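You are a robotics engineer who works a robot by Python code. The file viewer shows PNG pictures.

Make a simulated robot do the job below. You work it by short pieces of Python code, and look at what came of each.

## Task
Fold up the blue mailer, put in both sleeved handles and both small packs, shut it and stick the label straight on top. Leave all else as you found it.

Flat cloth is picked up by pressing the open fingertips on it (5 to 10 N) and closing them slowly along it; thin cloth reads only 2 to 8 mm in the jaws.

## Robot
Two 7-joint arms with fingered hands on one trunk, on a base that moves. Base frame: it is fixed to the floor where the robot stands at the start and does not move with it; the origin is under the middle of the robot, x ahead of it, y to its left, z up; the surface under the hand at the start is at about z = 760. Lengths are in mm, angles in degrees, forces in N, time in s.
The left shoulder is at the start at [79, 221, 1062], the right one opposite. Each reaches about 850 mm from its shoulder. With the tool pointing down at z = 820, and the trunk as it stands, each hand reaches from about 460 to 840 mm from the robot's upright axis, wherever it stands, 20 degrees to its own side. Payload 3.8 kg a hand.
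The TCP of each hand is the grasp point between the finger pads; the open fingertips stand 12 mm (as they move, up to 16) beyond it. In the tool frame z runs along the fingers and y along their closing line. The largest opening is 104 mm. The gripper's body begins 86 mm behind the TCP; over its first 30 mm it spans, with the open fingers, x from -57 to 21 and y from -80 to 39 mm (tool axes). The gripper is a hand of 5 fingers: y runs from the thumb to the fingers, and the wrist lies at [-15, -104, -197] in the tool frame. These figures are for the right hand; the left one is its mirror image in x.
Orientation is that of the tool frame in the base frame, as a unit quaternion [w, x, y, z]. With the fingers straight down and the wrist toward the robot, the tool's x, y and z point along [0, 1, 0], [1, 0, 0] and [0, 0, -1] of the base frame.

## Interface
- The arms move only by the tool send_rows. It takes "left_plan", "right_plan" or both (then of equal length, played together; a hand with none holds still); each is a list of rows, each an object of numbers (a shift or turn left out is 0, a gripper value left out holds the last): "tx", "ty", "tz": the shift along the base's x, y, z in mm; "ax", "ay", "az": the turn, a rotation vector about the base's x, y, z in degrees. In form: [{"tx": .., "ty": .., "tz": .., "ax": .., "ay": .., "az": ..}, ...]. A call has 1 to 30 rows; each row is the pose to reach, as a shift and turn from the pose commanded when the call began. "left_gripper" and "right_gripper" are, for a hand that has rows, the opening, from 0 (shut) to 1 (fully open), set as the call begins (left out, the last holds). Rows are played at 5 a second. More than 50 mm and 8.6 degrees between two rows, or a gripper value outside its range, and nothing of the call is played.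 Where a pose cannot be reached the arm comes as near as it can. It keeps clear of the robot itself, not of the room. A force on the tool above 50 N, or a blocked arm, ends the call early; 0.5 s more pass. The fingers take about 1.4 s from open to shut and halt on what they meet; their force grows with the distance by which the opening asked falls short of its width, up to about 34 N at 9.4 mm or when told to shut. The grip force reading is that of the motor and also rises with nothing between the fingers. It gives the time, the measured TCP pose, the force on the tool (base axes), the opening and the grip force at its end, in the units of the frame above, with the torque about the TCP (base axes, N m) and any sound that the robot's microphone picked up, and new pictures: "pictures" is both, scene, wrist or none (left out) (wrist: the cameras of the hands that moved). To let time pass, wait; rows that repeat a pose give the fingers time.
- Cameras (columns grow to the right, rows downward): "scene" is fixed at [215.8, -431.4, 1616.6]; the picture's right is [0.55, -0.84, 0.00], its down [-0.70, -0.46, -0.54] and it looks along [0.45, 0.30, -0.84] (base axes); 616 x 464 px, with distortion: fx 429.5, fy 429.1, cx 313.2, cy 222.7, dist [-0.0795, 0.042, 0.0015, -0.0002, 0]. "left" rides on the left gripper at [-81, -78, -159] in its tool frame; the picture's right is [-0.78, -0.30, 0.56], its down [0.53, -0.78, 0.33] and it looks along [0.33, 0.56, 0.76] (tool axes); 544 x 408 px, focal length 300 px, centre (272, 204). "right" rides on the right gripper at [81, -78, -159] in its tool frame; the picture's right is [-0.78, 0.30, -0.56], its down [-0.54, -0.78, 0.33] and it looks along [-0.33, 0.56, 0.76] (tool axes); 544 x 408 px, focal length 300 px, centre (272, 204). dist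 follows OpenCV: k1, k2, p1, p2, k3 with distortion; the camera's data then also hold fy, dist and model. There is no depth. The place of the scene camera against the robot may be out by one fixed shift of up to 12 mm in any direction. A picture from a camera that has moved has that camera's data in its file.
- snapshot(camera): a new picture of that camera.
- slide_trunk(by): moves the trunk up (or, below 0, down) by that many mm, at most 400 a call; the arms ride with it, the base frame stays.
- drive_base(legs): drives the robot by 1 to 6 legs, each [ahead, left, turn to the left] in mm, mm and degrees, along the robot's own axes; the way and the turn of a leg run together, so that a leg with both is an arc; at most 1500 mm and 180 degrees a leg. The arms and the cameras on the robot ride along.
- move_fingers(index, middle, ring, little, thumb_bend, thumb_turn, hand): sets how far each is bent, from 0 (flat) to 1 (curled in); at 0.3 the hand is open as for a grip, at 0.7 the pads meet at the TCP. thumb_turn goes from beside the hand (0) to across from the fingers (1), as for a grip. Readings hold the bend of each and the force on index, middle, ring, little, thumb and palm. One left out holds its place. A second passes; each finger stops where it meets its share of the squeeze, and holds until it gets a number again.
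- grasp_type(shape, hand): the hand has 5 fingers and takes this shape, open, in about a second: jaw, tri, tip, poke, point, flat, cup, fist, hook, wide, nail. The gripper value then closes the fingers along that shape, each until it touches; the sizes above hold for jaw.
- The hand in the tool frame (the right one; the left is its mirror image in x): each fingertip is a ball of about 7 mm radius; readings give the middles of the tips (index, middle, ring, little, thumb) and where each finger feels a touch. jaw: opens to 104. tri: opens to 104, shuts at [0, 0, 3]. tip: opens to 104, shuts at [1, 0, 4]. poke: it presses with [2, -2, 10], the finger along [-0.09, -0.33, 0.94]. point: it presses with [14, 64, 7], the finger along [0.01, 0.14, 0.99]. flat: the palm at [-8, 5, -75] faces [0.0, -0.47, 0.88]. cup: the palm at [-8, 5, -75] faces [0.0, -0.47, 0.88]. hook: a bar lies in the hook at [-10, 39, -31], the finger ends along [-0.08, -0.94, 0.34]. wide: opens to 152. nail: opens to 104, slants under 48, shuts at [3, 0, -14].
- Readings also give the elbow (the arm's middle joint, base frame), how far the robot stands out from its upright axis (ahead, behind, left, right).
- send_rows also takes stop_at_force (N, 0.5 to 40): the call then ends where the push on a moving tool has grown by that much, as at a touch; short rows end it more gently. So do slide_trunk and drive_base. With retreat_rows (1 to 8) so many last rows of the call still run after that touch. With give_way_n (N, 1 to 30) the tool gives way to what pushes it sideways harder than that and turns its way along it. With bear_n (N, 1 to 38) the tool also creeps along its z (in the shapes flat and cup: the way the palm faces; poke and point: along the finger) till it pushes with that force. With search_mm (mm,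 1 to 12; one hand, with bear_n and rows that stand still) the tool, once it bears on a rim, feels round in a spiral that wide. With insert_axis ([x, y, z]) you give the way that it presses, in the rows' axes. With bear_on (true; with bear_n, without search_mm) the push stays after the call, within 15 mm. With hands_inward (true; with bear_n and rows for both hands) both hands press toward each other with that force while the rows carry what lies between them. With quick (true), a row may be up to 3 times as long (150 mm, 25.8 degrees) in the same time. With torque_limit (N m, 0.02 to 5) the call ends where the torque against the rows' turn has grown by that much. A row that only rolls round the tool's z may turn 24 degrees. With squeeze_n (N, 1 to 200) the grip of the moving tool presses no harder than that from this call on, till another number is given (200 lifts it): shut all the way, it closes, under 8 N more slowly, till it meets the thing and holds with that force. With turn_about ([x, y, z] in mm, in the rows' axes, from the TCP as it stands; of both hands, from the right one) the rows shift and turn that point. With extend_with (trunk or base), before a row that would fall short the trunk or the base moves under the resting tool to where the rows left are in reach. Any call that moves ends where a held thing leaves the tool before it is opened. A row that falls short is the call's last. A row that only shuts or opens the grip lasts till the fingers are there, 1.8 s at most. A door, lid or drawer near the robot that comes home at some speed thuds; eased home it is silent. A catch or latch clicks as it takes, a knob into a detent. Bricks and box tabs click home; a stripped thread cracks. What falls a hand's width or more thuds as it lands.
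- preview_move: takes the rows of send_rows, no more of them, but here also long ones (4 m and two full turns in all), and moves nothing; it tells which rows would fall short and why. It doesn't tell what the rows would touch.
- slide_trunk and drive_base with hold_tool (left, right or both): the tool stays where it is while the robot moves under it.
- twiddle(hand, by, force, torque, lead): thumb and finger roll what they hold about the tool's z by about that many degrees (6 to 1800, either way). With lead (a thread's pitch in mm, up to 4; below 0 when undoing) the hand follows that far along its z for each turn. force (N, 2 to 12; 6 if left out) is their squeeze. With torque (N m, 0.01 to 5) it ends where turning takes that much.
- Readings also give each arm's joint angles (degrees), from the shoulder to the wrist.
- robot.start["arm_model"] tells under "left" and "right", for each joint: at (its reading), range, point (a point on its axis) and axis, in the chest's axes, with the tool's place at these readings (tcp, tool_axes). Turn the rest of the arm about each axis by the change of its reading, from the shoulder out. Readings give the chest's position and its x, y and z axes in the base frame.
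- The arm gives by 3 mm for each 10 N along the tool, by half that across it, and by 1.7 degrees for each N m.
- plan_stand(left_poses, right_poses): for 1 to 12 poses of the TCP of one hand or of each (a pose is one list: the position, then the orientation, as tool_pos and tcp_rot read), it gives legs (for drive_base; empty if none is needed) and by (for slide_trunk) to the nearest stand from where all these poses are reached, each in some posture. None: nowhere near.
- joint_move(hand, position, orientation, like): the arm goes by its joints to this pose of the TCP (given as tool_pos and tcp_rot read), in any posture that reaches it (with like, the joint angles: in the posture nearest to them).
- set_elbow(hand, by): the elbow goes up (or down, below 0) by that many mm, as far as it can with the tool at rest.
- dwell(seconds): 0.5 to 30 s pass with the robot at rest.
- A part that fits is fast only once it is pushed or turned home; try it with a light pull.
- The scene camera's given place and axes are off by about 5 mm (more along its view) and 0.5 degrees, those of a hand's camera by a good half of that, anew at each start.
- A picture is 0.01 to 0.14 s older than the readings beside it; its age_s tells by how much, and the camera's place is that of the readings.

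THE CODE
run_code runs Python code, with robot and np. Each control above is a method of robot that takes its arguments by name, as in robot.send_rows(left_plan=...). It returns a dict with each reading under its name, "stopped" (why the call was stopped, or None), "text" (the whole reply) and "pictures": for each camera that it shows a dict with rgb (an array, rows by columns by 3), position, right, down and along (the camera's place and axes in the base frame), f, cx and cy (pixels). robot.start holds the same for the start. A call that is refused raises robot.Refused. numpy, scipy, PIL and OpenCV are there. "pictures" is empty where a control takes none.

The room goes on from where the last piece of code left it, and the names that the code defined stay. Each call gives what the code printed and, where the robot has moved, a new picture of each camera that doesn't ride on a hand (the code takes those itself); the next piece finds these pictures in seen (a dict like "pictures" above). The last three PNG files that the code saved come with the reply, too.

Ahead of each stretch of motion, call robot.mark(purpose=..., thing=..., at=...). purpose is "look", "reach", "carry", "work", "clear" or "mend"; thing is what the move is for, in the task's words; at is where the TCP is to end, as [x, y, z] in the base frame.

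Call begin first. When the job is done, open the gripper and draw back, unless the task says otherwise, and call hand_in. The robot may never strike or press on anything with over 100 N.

Request:
begin()

```text
The code runs in /workdir/runs/start0.
time_s: 0.0
left_tool_pos: [449.2, 265.0, 973.4]
left_tcp_rot: [0.0, 0.707, 0.707, 0.0]
left_force: [-0.5, -0.3, -0.1]
left_ft_torque: [-0.01, -0.01, 0.0]
left_width: 103.5
left_grip_force: 0.1
left_shape: jaw
left_bend: [0.3, 0.3, 0.3, 0.3, 0.3, 0.97]
left_finger forces: [0.0, 0.0, 0.0, 0.0, 0.1, 0.1]
left_fingertips: [[-6.1, 57.7, 3.1], [10.5, 58.5, 4.0], [28.1, 60.5, -0.2], [42.9, 57.0, -18.6], [0.0, -59.0, 1.6]]
left_joint angles: [47.6, 48.5, -0.5, 135.1, 55.5, -114.9, 36.1]
left_elbow: [212.3, 441.1, 919.8]
right_tool_pos: [581.7, -140.0, 913.9]
right_tcp_rot: [0.0, 0.707, 0.707, 0.0]
right_force: [0.0, -0.1, -0.1]
right_ft_torque: [-0.03, -0.02, -0.03]
right_width: 103.5
right_grip_force: 0.0
right_shape: jaw
right_bend: [0.3, 0.3, 0.3, 0.3, 0.3, 0.97]
right_finger forces: [0.0, 0.0, 0.1, 0.0, 0.0, 0.0]
right_fingertips: [[5.9, 57.3, 3.1], [-10.6, 58.1, 4.2], [-28.1, 58.6, 0.3], [-42.9, 56.7, -18.9], [0.1, -59.3, 2.4]]
right_joint angles: [56.6, 14.6, -20.8, 110.1, 16.5, -109.4, 25.7]
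right_elbow: [291.6, -284.1, 870.9]
trunk travel left (down, up): [-150.0, 306.0]
robot x, y, heading: [-0.3, -3.0, -0.1]
stands out: [656.0, 329.0, 519.0, 349.0]
chest position: [41.1, -0.1, 1071.8]
chest axes: [[0.97, 0.0, -0.243], [0.0, 1.0, -0.0001], [0.243, 0.0001, 0.97]]
at 0 s; pictures: scene
```

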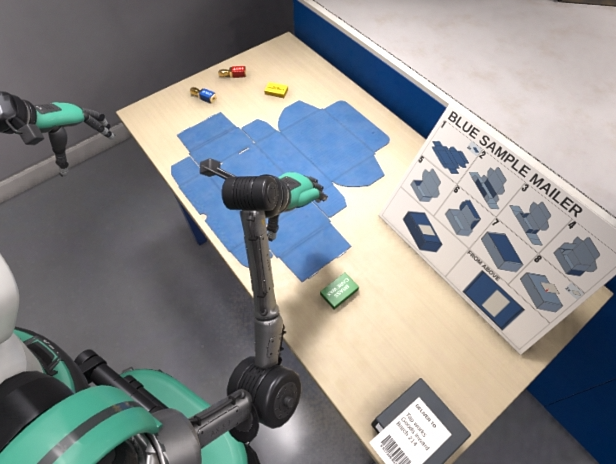

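```python
from PIL import Image
import json
print(robot.start.keys())
for k,v in robot.start.items():
    if k not in ('pictures','text'): print(k, v)
P={}
for c in ['scene','left','right']:
    r=robot.snapshot(camera=c)
    p=r['pictures'][c]; P[c]=p
    print(c,{k:v for k,v in p.items() if k!='rgb'})
    im=Image.fromarray(p['rgb']); im.resize((im.width*2,im.height*2),Image.LANCZOS).save(f'{c}0.png')
```

```text
dict_keys(['stopped', 'text', 'time_s', 'left_tool_pos', 'left_tcp_rot', 'left_force', 'left_ft_torque', 'left_width', 'left_grip_force', 'left_shape', 'left_bend', 'left_finger forces', 'left_fingertips', 'left_joint angles', 'left_elbow', 'right_tool_pos', 'right_tcp_rot', 'right_force', 'right_ft_torque', 'right_width', 'right_grip_force', 'right_shape', 'right_bend', 'right_finger forces', 'right_fingertips', 'right_joint angles', 'right_elbow', 'trunk travel left (down, up)', 'robot x, y, heading', 'stands out', 'chest position', 'chest axes', 'pictures', 'arm_model'])
stopped None
time_s 0.0
left_tool_pos [449.2, 265.0, 973.4]
left_tcp_rot [0.0, 0.707, 0.707, 0.0]
left_force [-0.5, -0.3, -0.1]
left_ft_torque [-0.01, -0.01, 0.0]
left_width 103.5
left_grip_force 0.1
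left_shape jaw
left_bend [0.3, 0.3, 0.3, 0.3, 0.3, 0.97]
left_finger forces [0.0, 0.0, 0.0, 0.0, 0.1, 0.1]
left_fingertips [[-6.1, 57.7, 3.1], [10.5, 58.5, 4.0], [28.1, 60.5, -0.2], [42.9, 57.0, -18.6], [0.0, -59.0, 1.6]]
left_joint angles [47.6, 48.5, -0.5, 135.1, 55.5, -114.9, 36.1]
left_elbow [212.3, 441.1, 919.8]
right_tool_pos [581.7, -140.0, 913.9]
right_tcp_rot [0.0, 0.707, 0.707, 0.0]
right_force [0.0, -0.1, -0.1]
right_ft_torque [-0.03, -0.02, -0.03]
right_width 103.5
right_grip_force 0.0
right_shape jaw
right_bend [0.3, 0.3, 0.3, 0.3, 0.3, 0.97]
right_finger forces [0.0, 0.0, 0.1, 0.0, 0.0, 0.0]
right_fingertips [[5.9, 57.3, 3.1], [-10.6, 58.1, 4.2], [-28.1, 58.6, 0.3], [-42.9, 56.7, -18.9], [0.1, -59.3, 2.4]]
right_joint angles [56.6, 14.6, -20.8, 110.1, 16.5, -109.4, 25.7]
right_elbow [291.6, -284.1, 870.9]
trunk travel left (down, up) [-150.0, 306.0]
robot x, y, heading [-0.3, -3.0, -0.1]
stands out [656.0, 329.0, 519.0, 349.0]
chest position [41.1, -0.1, 1071.8]
chest axes [[0.97, 0.0, -0.243], [0.0, 1.0, -0.0001], [0.243, 0.0001, 0.97]]
arm_model {'left': {'at': [47.61, 48.54, -0.54, 135.08, 55.48, -114.89, 36.15], 'range': [[-66.0, 170.0], [-23.0, 147.0], [-147.0, 147.0], [2.0, 144.0], [-164.0, 164.0], [-115.0, 115.0], [-172.0, 172.0]], 'point': [[39.6, 152.0, 0.2], [39.6, 221.0, 0.2], [82.5, 286.7, -38.9], [202.6, 439.7, -108.4], [241.0, 399.1, -14.8], [270.6, 279.7, 171.3], [313.4, 279.7, 136.7]], 'axis': [[0.0, -1.0, -0.0001], [0.6739, 0.0, 0.7388], [-0.4892, -0.7494, 0.4462], [0.5473, -0.6621, -0.512], [-0.1331, 0.5351, -0.8342], [-0.3706, -0.8075, -0.4589], [-0.7778, -0.0001, 0.6285]], 'slides': [False, False, False, False, False, False, False], 'tcp': [419.9, 264.7, 5.3], 'tool_axes': [[-0.0001, 1.0, 0.0001], [0.97, 0.0, 0.243], [0.243, 0.0001, -0.97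]]}, 'right': {'at': [56.57, 14.56, -20.8, 110.11, 16.51, -109.41, 25.68], 'range': [[-66.0, 170.0], [-23.0, 147.0], [-147.0, 147.0], [2.0, 144.0], [-164.0, 164.0], [-115.0, 115.0], [-172.0, 172.0]], 'point': [[39.6, -152.1, 0.2], [39.6, -221.2, 0.2], [110.4, -243.2, -46.5], [293.0, -284.4, -133.8], [350.4, -244.9, -49.9], [411.8, -153.7, 144.1], [454.6, -153.7, 109.6]], 'axis': [[0.0, -1.0, -0.0001], [-0.5506, 0.0, -0.8347], [0.8079, -0.2513, -0.533], [-0.0006, -0.9048, 0.4258], [0.2755, 0.4091, 0.8699], [0.2726, -0.901, 0.3374], [0.7778, 0.0, -0.6285]], 'slides': [False, False, False, False, False, False, False], 'tcp': [561.0, -138.7, -21.8], 'tool_axes': [[-0.0003, 1.0, -0.0004], [0.97, 0.0003, 0.243], [0.243, -0.0003, -0.97]]}}
scene {'position': array([ 215.8, -431.4, 1616.6]), 'right': array([ 0.5493, -0.8356,  0.    ]), 'down': array([-0.702 , -0.4615, -0.5424]), 'along': array([ 0.4533,  0.298 , -0.8401]), 'f': 429.5, 'cx': 313.2, 'cy': 222.7, 'fy': 429.1, 'dist': array([-0.0795,  0.042 ,  0.0015, -0.0002,  0.    ]), 'model': 'radial', 'age_s': 0.032}
left {'position': array([ 371.8,  184.3, 1133.7]), 'right': array([-0.2961, -0.7761, -0.5568]), 'down': array([-0.7766,  0.5351, -0.3326]), 'along': array([ 0.5561,  0.3339, -0.7611]), 'f': 300.5, 'cx': 272.0, 'cy': 204.0, 'age_s': 0.044}
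right {'position': array([ 501.9,  -56.4, 1073.3]), 'right': array([ 0.2962, -0.7763,  0.5564]), 'down': array([-0.7772, -0.5345, -0.332 ]), 'along': array([ 0.5552, -0.3341, -0.7617]), 'f': 300.5, 'cx': 272.0, 'cy': 204.0, 'age_s': 0.024}
at 0 s; pictures: scene0.png, left0.png, right0.png
```

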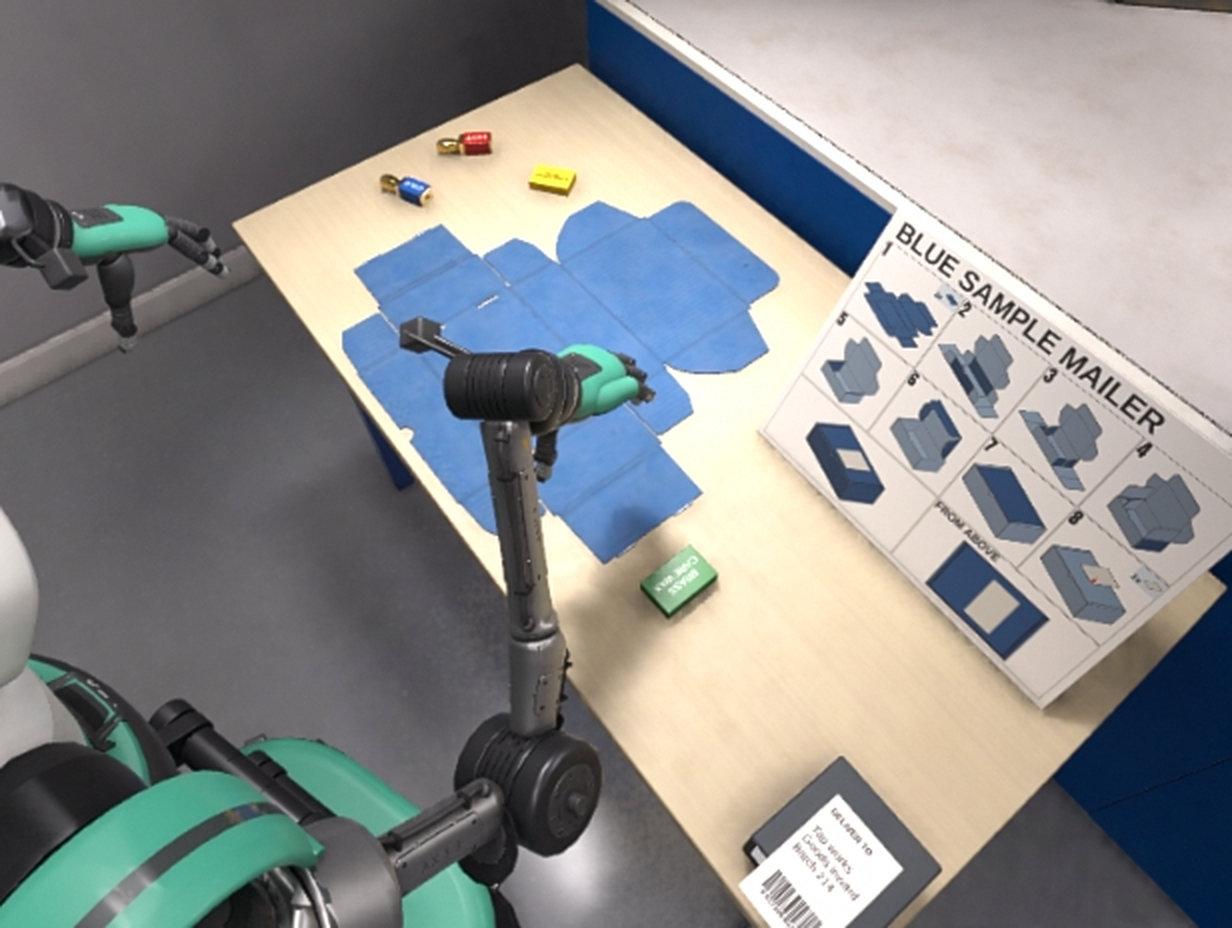

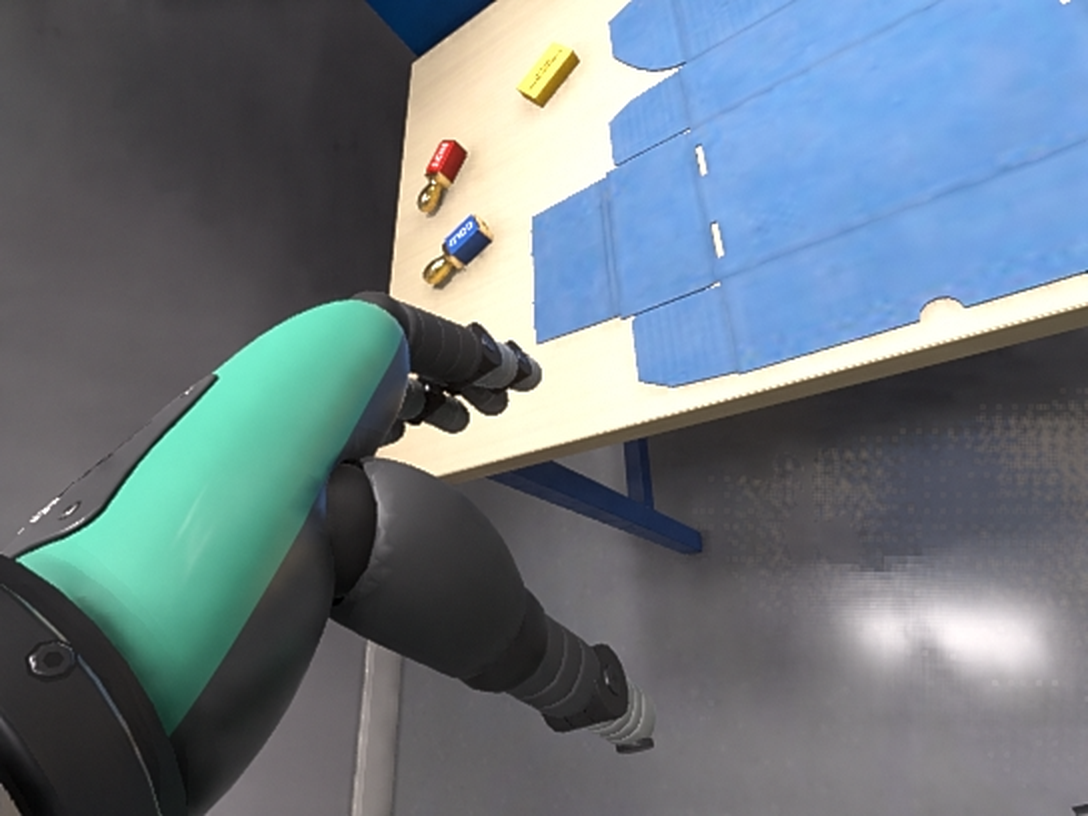

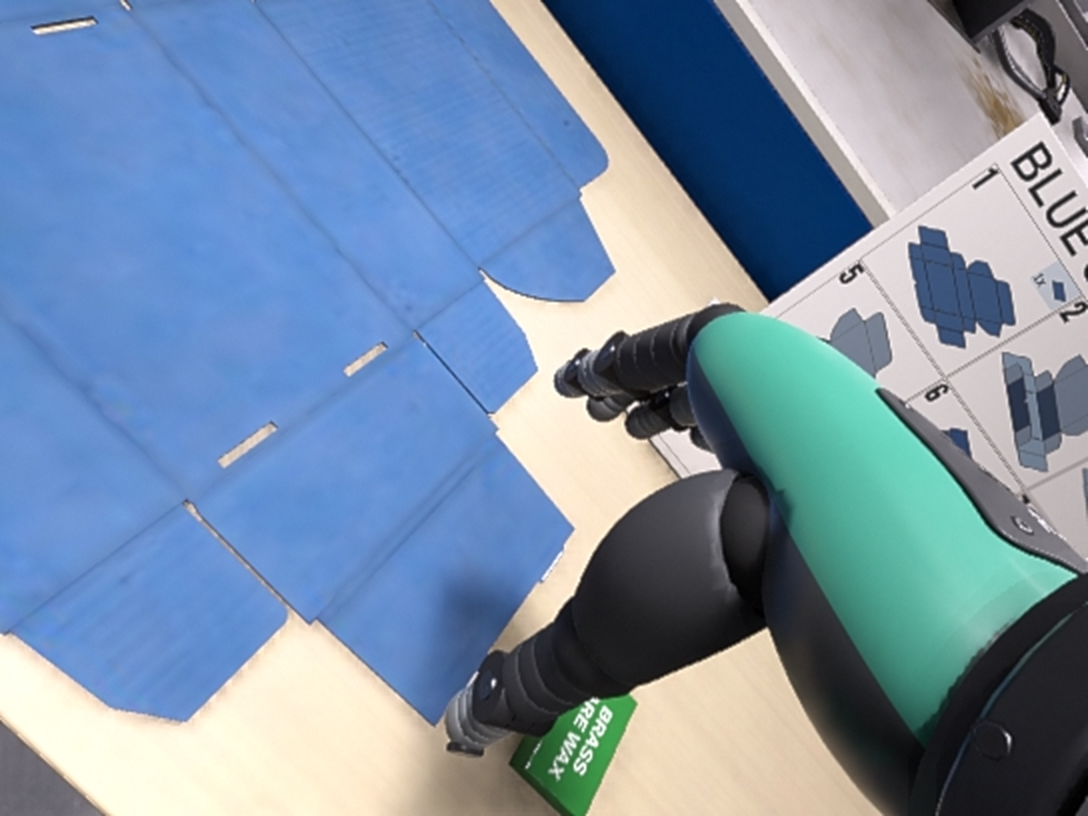

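```python
import cv2
from scipy.spatial.transform import Rotation as R
np.set_printoptions(precision=1,suppress=True,linewidth=160)
def proj(p,X):
    X=np.asarray(X,float); d=X-p['position']
    x=d@p['right']; y=d@p['down']; z=d@p['along']
    x=x/z;y=y/z
    if 'dist' in p and p.get('dist') is not None:
        k1,k2,p1,p2,k3=p['dist']; r2=x*x+y*y; rad=1+k1*r2+k2*r2*r2+k3*r2**3
        x,y=x*rad+2*p1*x*y+p2*(r2+2*x*x), y*rad+p1*(r2+2*y*y)+2*p2*x*y
    return np.stack([p['cx']+p['f']*x,p['cy']+p.get('fy',p['f'])*y],-1)
def ray(p,uv):
    u,v=uv
    x=(u-p['cx'])/p['f']; y=(v-p['cy'])/p.get('fy',p['f'])
    if 'dist' in p and p.get('dist') is not None:
        k1,k2,p1,p2,k3=p['dist']; x0,y0=x,y
        for i in range(20):
            r2=x*x+y*y; rad=1+k1*r2+k2*r2*r2+k3*r2**3
            x,y=(x0-2*p1*x*y-p2*(r2+2*x*x))/rad,(y0-p1*(r2+2*y*y)-2*p2*x*y)/rad
    d=x*p['right']+y*p['down']+p['along']; return d/np.linalg.norm(d)
def onz(p,uv,z):
    d=ray(p,uv); t=(z-p['position'][2])/d[2]; return p['position']+t*d
def tri(obs):
    A=np.zeros((3,3));b=np.zeros(3)
    for p,uv in obs:
        d=ray(p,uv);M=np.eye(3)-np.outer(d,d);A+=M;b+=M@p['position']
    X=np.linalg.solve(A,b)
    return X,[np.linalg.norm(np.cross(X-p['position'],ray(p,uv))) for p,uv in obs]
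def ortho(p,z,xr,yr,s=1.5,grid=50):
    # picture: up = +x, left = +y
    xs=np.arange(xr[1],xr[0],-1/s); ys=np.arange(yr[1],yr[0],-1/s)
    X,Y=np.meshgrid(xs,ys,indexing='ij'); Pts=np.stack([X,Y,np.full_like(X,z)],-1)
    uv=proj(p,Pts).astype(np.float32)
    bad=((Pts-p['position'])@p['along'])<10
    uv[bad]=-100
    im=cv2.remap(p['rgb'],uv[...,0],uv[...,1],cv2.INTER_CUBIC)
    im=np.ascontiguousarray(im)
    if grid:
        ov=im.copy()
        for x in range(int(np.ceil(xr[0]/grid))*grid,int(xr[1]),grid):
            r=int(round((xr[1]-x)*s)); cv2.line(ov,(0,r),(im.shape[1],r),(255,0,0),1); cv2.putText(im,str(x),(2,r-2),0,0.4,(255,0,0),1);cv2.putText(ov,str(x),(2,r-2),0,0.4,(255,0,0),1)
        for y in range(int(np.ceil(yr[0]/grid))*grid,int(yr[1]),grid):
            c=int(round((yr[1]-y)*s)); cv2.line(ov,(c,0),(c,im.shape[0]),(255,0,0),1); cv2.putText(im,str(y),(c+2,12),0,0.4,(255,0,0),1);cv2.putText(ov,str(y),(c+2,12),0,0.4,(255,0,0),1)
        im=cv2.addWeighted(im,0.7,ov,0.3,0)
    return im
def save(im,name): Image.fromarray(im).save(name)
def crop(p,box,s,name):
    im=Image.fromarray(p['rgb']).crop(box); im.resize((int(im.width*s),int(im.height*s)),Image.LANCZOS).save(name)
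save(ortho(P['scene'],760,(400,1100),(-800,600),1.0),'o_scene.png')
# board rectified
src=np.float32([[449,101],[640,243],[522,353],[380,217]])
dst=np.float32([[0,0],[1300,0],[1300,950],[0,950]])
H=cv2.getPerspectiveTransform(src,dst)
acc=np.mean([robot.snapshot(camera='scene')['pictures']['scene']['rgb'].astype(float) for i in range(6)],0).astype(np.uint8)
save(cv2.warpPerspective(acc,H,(1300,950),flags=cv2.INTER_CUBIC),'board.png')
save(ortho(P['right'],760,(430,1000),(-350,350),2.0),'o_right.png')
```

```text
at 0 s; pictures: o_scene.png, board.png, o_right.png
```

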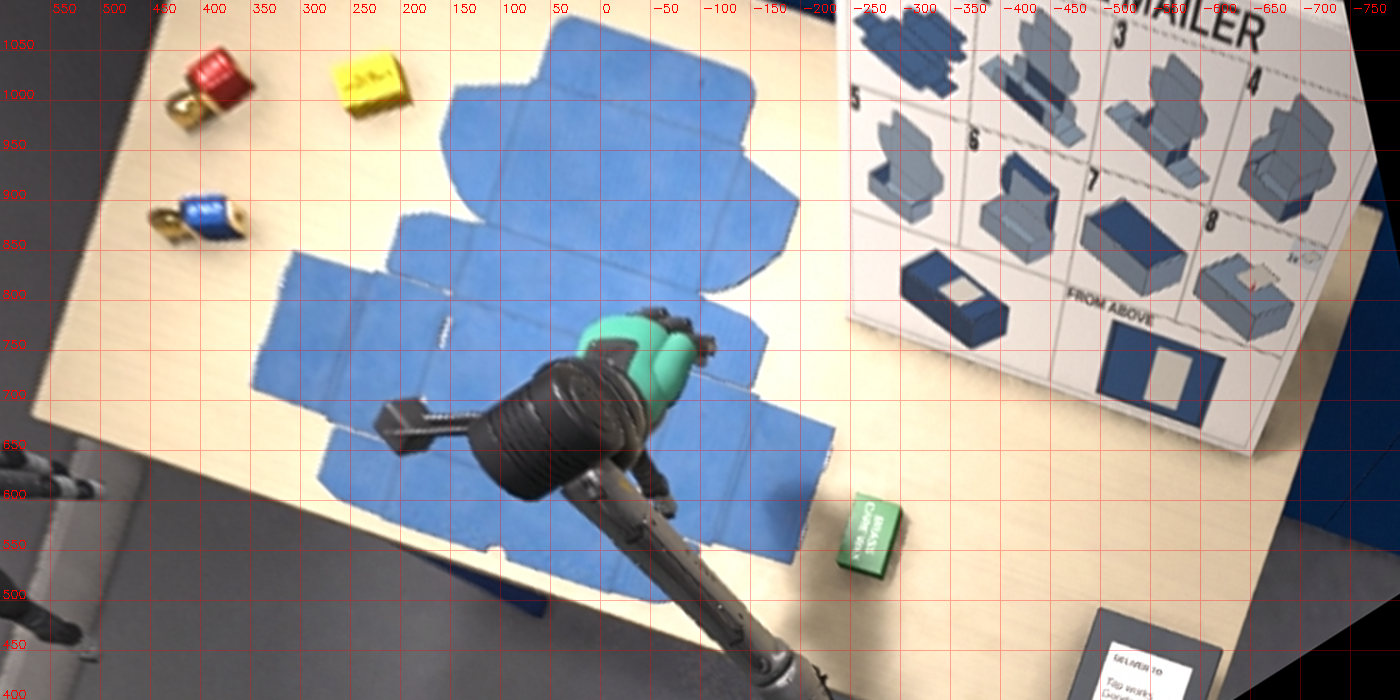

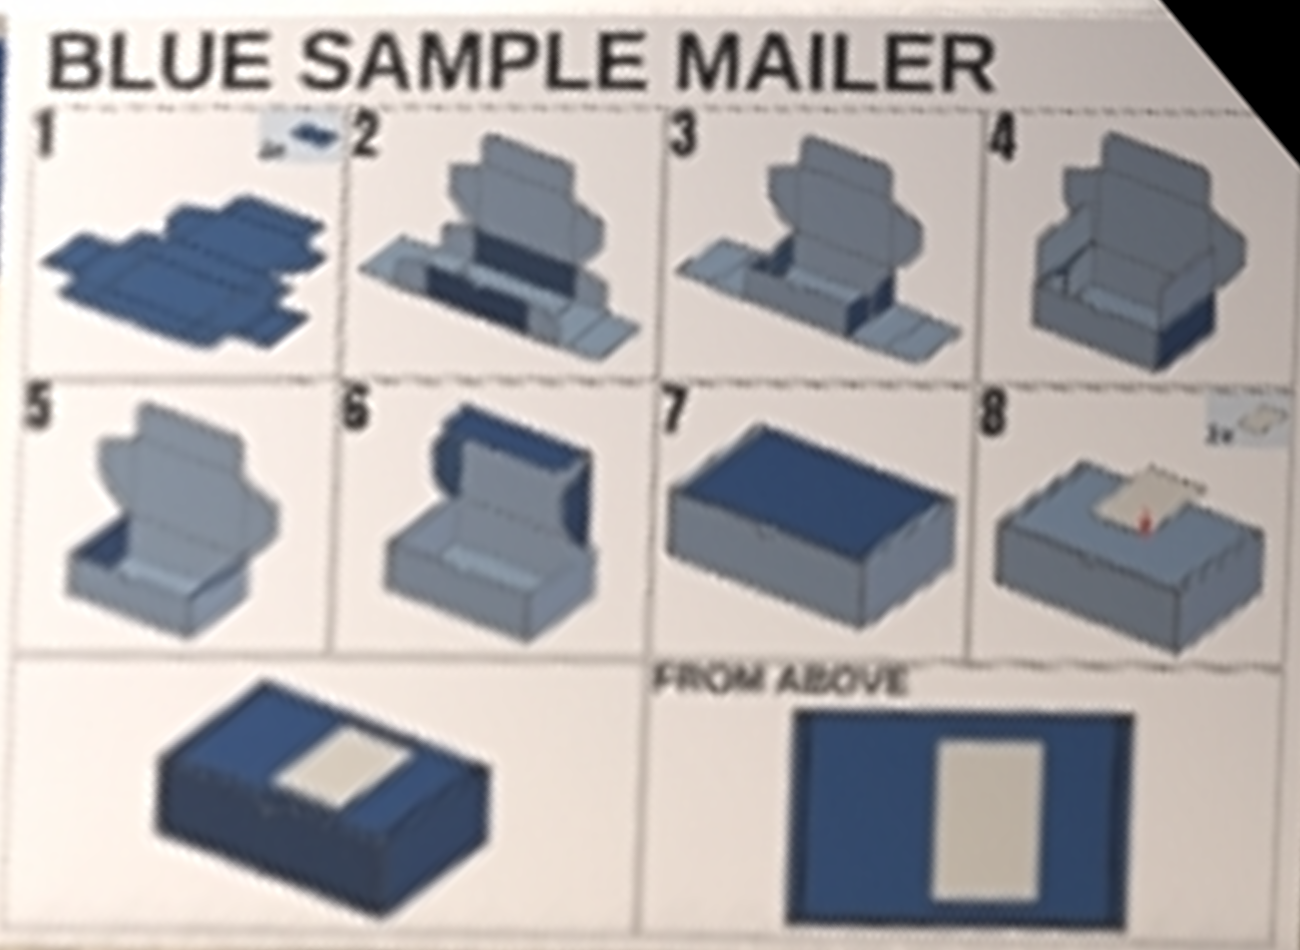

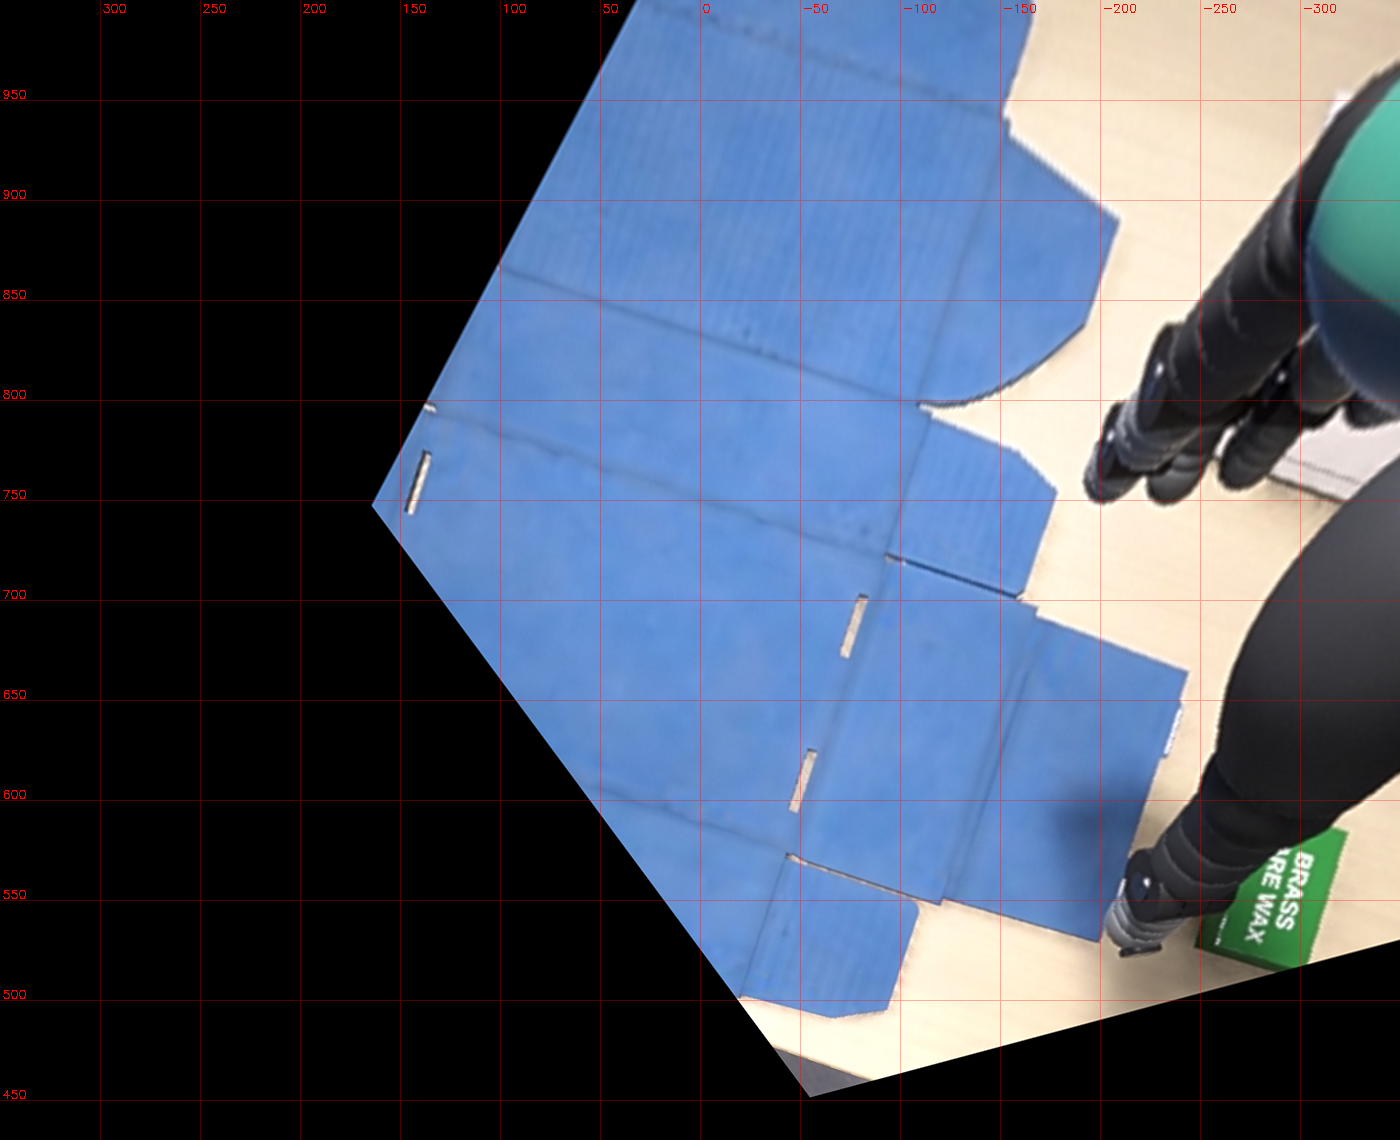

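```python
def avg(cam,n=6):
    ps=[robot.snapshot(camera=cam)['pictures'][cam] for i in range(n)]
    p=dict(ps[-1]); p['rgb']=np.mean([q['rgb'].astype(float) for q in ps],0).astype(np.uint8); return p
for c in P: P[c]=avg(c)
def orthoF(p,z,O,th,ur,vr,s=2.0,grid=20,lab=2):
    c,sn=np.cos(np.radians(th)),np.sin(np.radians(th))
    us=np.arange(ur[1],ur[0],-1/s); vs=np.arange(vr[1],vr[0],-1/s)
    U,V=np.meshgrid(us,vs,indexing='ij'); Pts=np.stack([O[0]+c*U-sn*V,O[1]+sn*U+c*V,np.full_like(U,z)],-1)
    uv=proj(p,Pts).astype(np.float32)
    bad=((Pts-p['position'])@p['along'])<10
    uv[bad]=-100
    im=np.ascontiguousarray(cv2.remap(p['rgb'],uv[...,0],uv[...,1],cv2.INTER_CUBIC))
    if grid:
        ov=im.copy()
        for x in range(int(np.ceil(ur[0]/grid))*grid,int(ur[1]),grid):
            r=int(round((ur[1]-x)*s)); cv2.line(ov,(0,r),(im.shape[1],r),(255,0,0),1)
            if (x//grid)%lab==0:
                for q in (im,ov): cv2.putText(q,str(x),(2,r-2),0,0.4,(255,0,0),1)
        for y in range(int(np.ceil(vr[0]/grid))*grid,int(vr[1]),grid):
            cc=int(round((vr[1]-y)*s)); cv2.line(ov,(cc,0),(cc,im.shape[0]),(255,0,0),1)
            if (y//grid)%lab==0:
                for q in (im,ov): cv2.putText(q,str(y),(cc+2,12),0,0.4,(255,0,0),1)
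        im=cv2.addWeighted(im,0.8,ov,0.2,0)
    return im
# far-left slot seen in all three cameras
print(tri([(P['left'],(700/2,160/2)),(P['right'],(63/2,26/2))]))
print(tri([(P['left'],(700/2,160/2)),(P['scene'],(488/2,302/2))]))
print(tri([(P['right'],(574/2,528/2)),(P['scene'],(703/2,493/2))]))
print(tri([(P['right'],(615/2,270/2)),(P['scene'],(768/2,350/2))]))
print(tri([(P['left'],(1066/2,2/2)),(P['right'],(247/2,444/2))]))
O=np.array([684,44.]);TH=-18
for c in P: save(orthoF(P[c],761,O,TH,(-190,410),(-310,310),2.0),f'f_{c}.png')
```

```text
(array([758.4, 141.2, 760.6]), [np.float64(1.214150549421795), np.float64(1.2141505494219507)])
(array([757.1, 143.4, 768.9]), [np.float64(4.141170056667547), np.float64(4.141170056667486)])
(array([ 662.9, -239.2,  769.9]), [np.float64(3.312579266261691), np.float64(3.3125792662618685)])
(array([ 886.3, -204.7,  769.4]), [np.float64(5.127896182563148), np.float64(5.127896182563158)])
(array([608.4, -41.5, 815.2]), [np.float64(20.00773577559398), np.float64(20.007735775593773)])
at 0 s; pictures: f_scene.png, f_left.png, f_right.png
```

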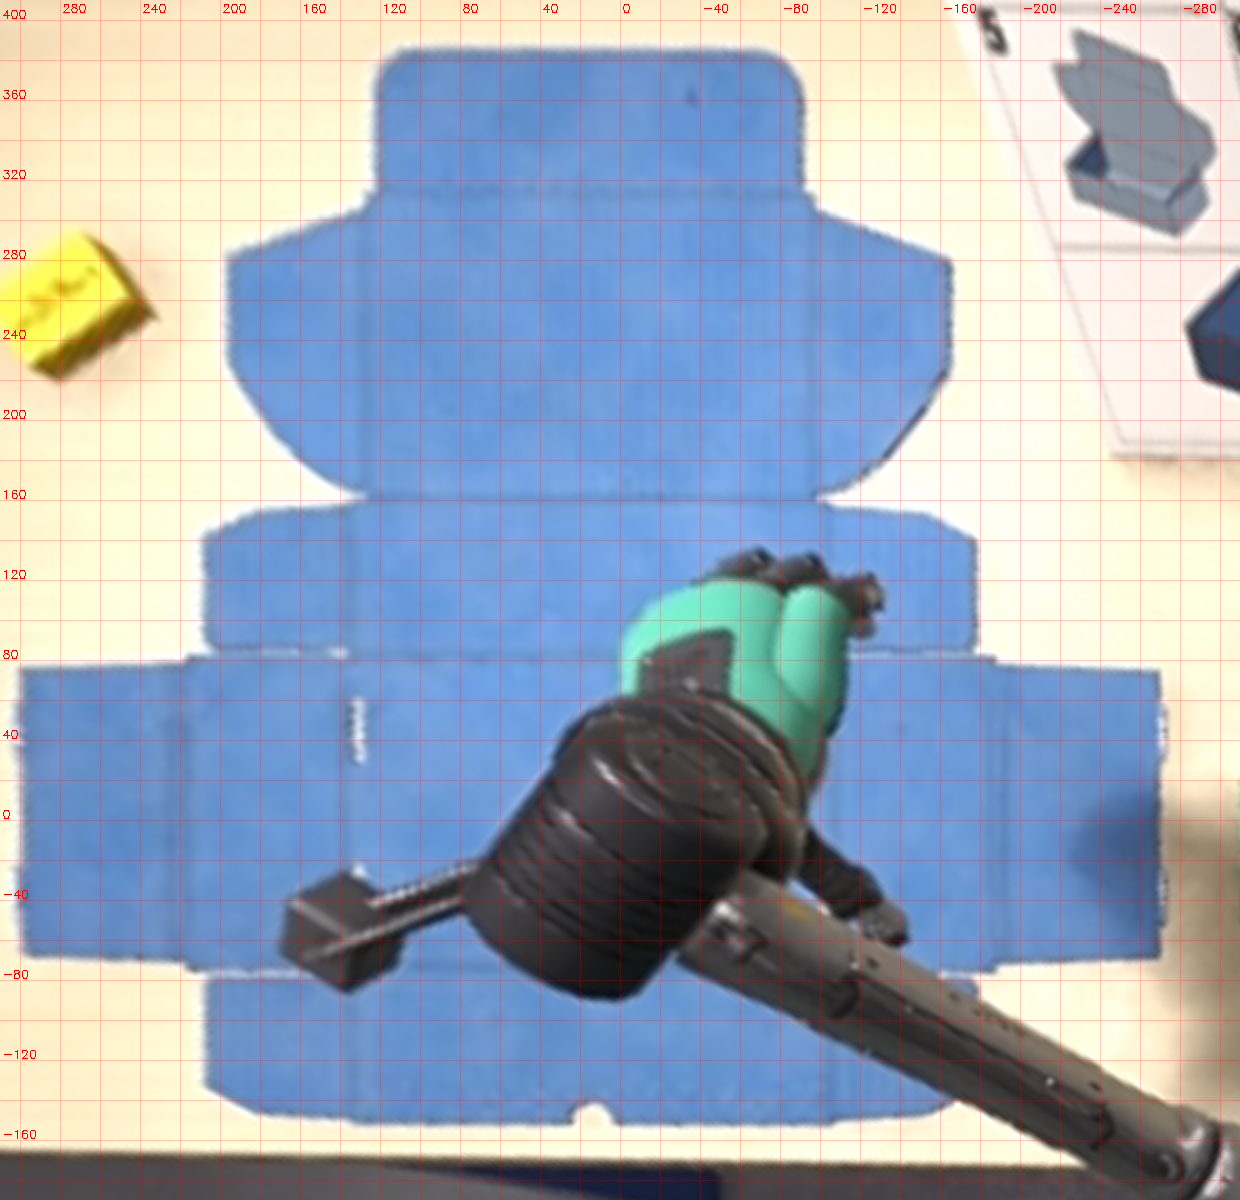

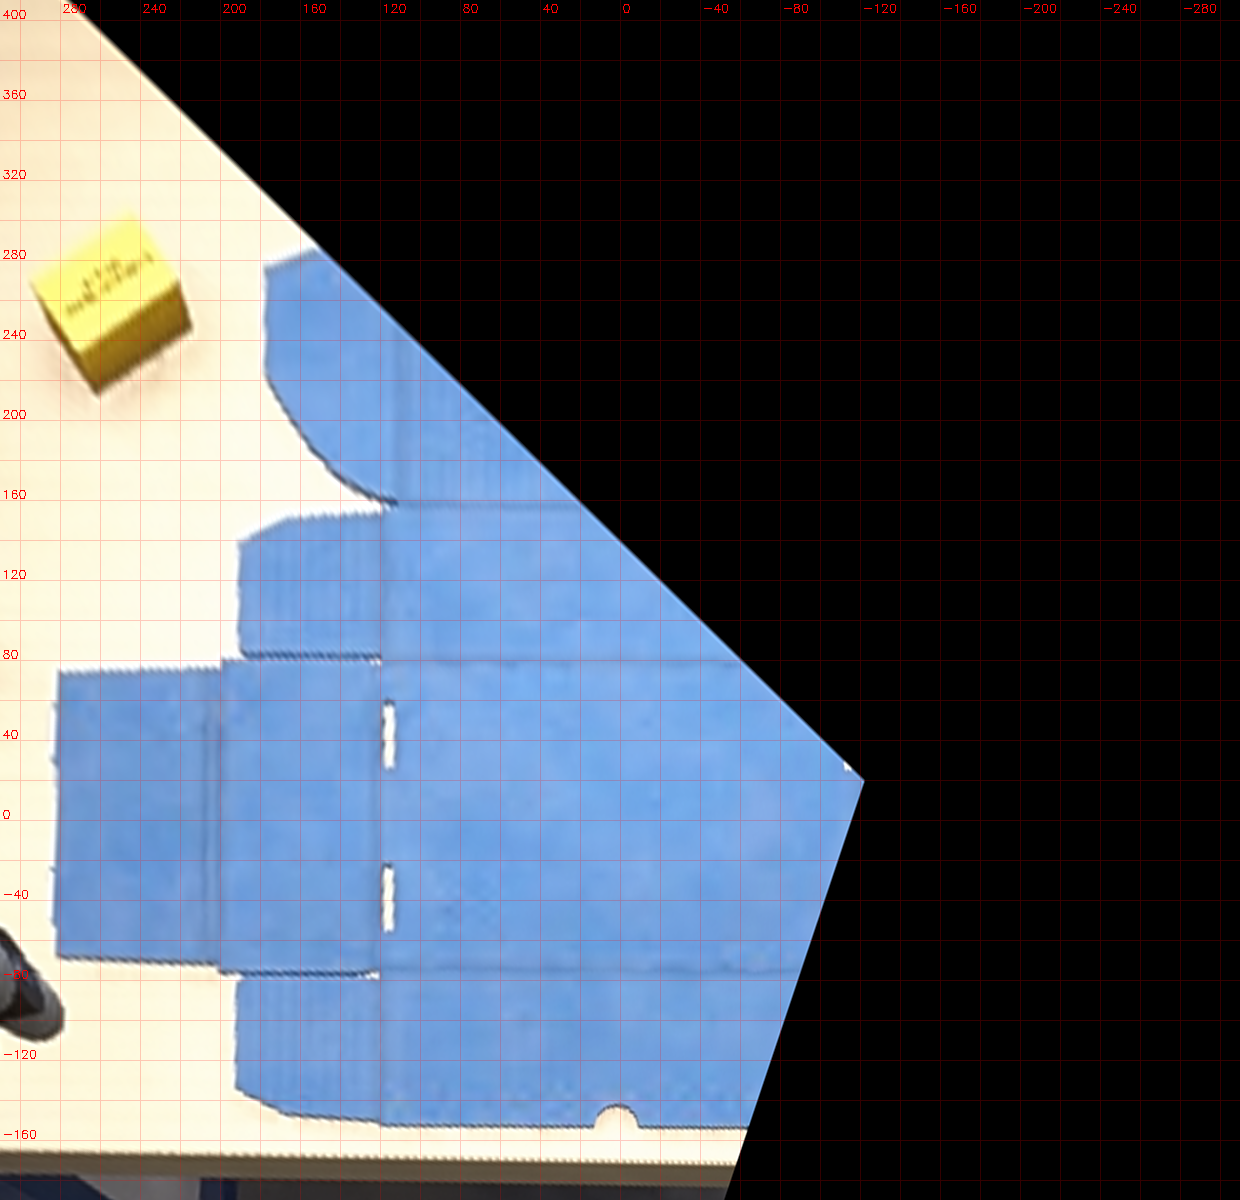

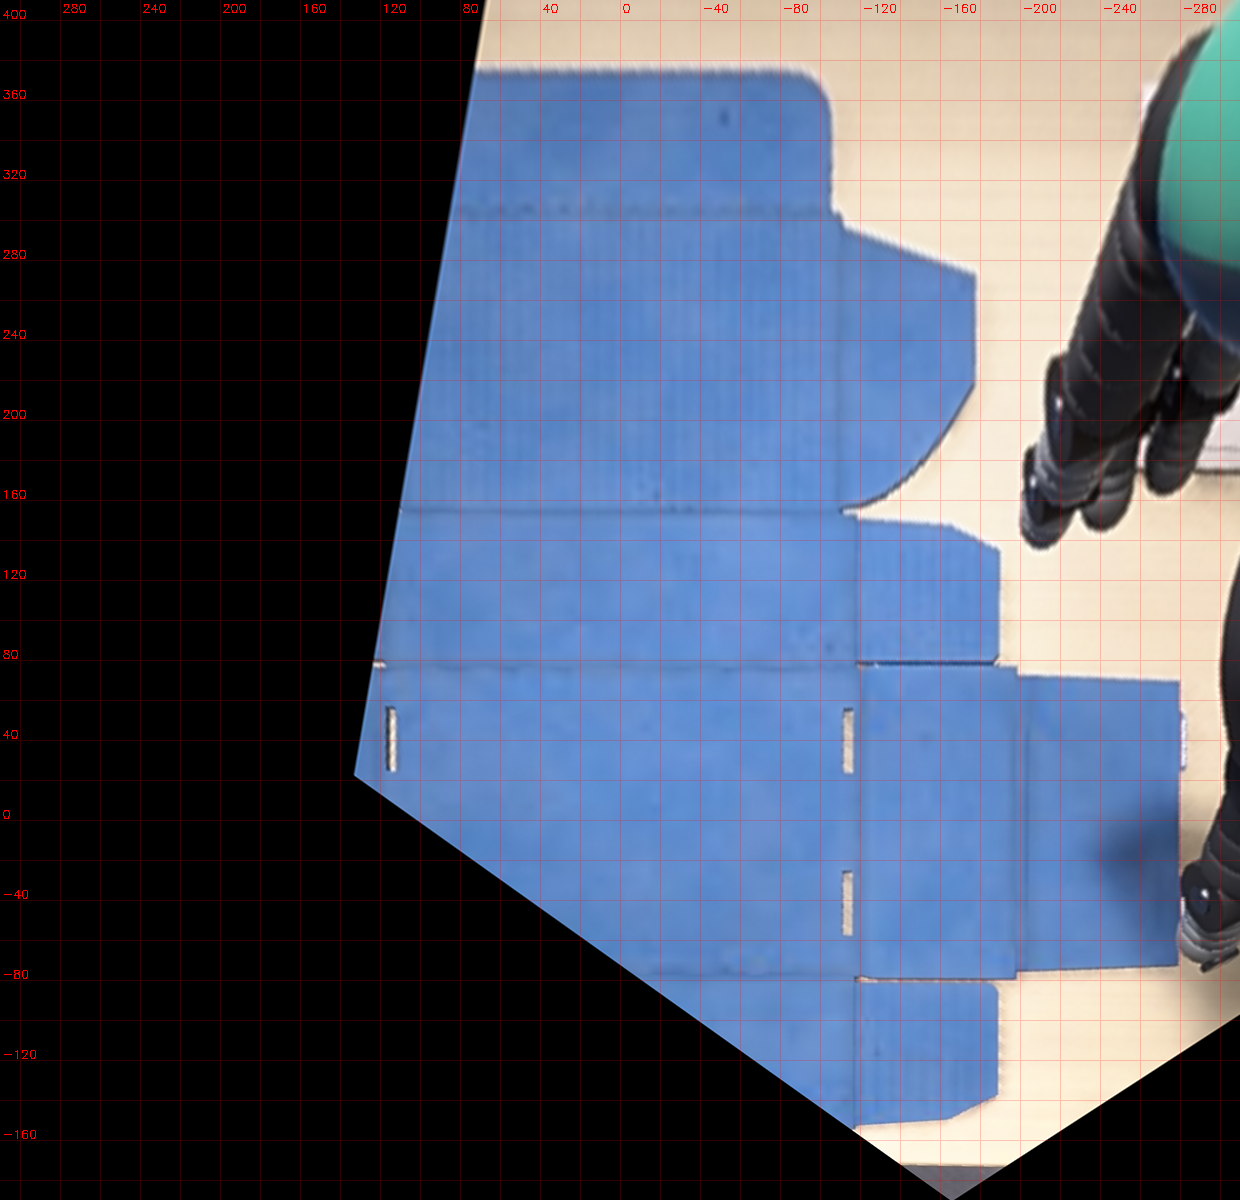

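```python
def B(u,v,z=None,O_=None,th=None):
    O_=O if O_ is None else O_; th=TH if th is None else th
    c,s=np.cos(np.radians(th)),np.sin(np.radians(th))
    return np.array([O_[0]+c*u-s*v,O_[1]+s*u+c*v]+([] if z is None else [z]))
def toB(X):
    c,s=np.cos(np.radians(TH)),np.sin(np.radians(TH)); d=np.asarray(X[:2])-O
    return np.array([c*d[0]+s*d[1],-s*d[0]+c*d[1]]+list(X[2:3]))
print('leg foot',toB(onz(P['left'],(700/2,548/2),0)),toB(onz(P['scene'],(402/2,488/2),0)))
print('table corners',[toB(onz(P['scene'],(a/2,b/2),768)) for a,b in [(233,224),(578,64),(1219,583)]])
for z in (150,250,350): print('base front',z,onz(P['scene'],(490/2,880/2),z),onz(P['scene'],(330/2,745/2),z))
a=Image.fromarray(P['left']['rgb']).crop((260,300,350,390)).resize((630,630),Image.LANCZOS)
b=Image.fromarray(P['left']['rgb']).crop((195,145,285,235)).resize((630,630),Image.LANCZOS)
c=Image.fromarray(P['right']['rgb']).crop((200,300,290,390)).resize((630,630),Image.LANCZOS)
d=Image.fromarray(P['right']['rgb']).crop((265,145,355,235)).resize((630,630),Image.LANCZOS)
W=Image.new('RGB',(1260,1260)); 
for i,q in enumerate((a,b,c,d)): W.paste(q.point(lambda x:int(255*(x/255)**0.6)),((i%2)*630,(i//2)*630))
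W.save('tips.png')
crop(P['scene'],(350,360,490,464),8,'label.png')
crop(P['scene'],(170,50,310,120),8,'items.png')
```

```text
leg foot [-104.7  425.2    0. ] [-97.2 437.8   0. ]
table corners [array([-161.2,  484.8,  768. ]), array([459.9, 481. , 768. ]), array([ 439.5, -714.7,  768. ])]
base front 150 [ 219.5 -175.6  150. ] [232.8 175.8 150. ]
base front 250 [ 219.2 -193.   250. ] [231.6 134.4 250. ]
base front 350 [ 219.  -210.5  350. ] [230.4  93.  350. ]
at 0 s; pictures: tips.png, label.png, items.png
```

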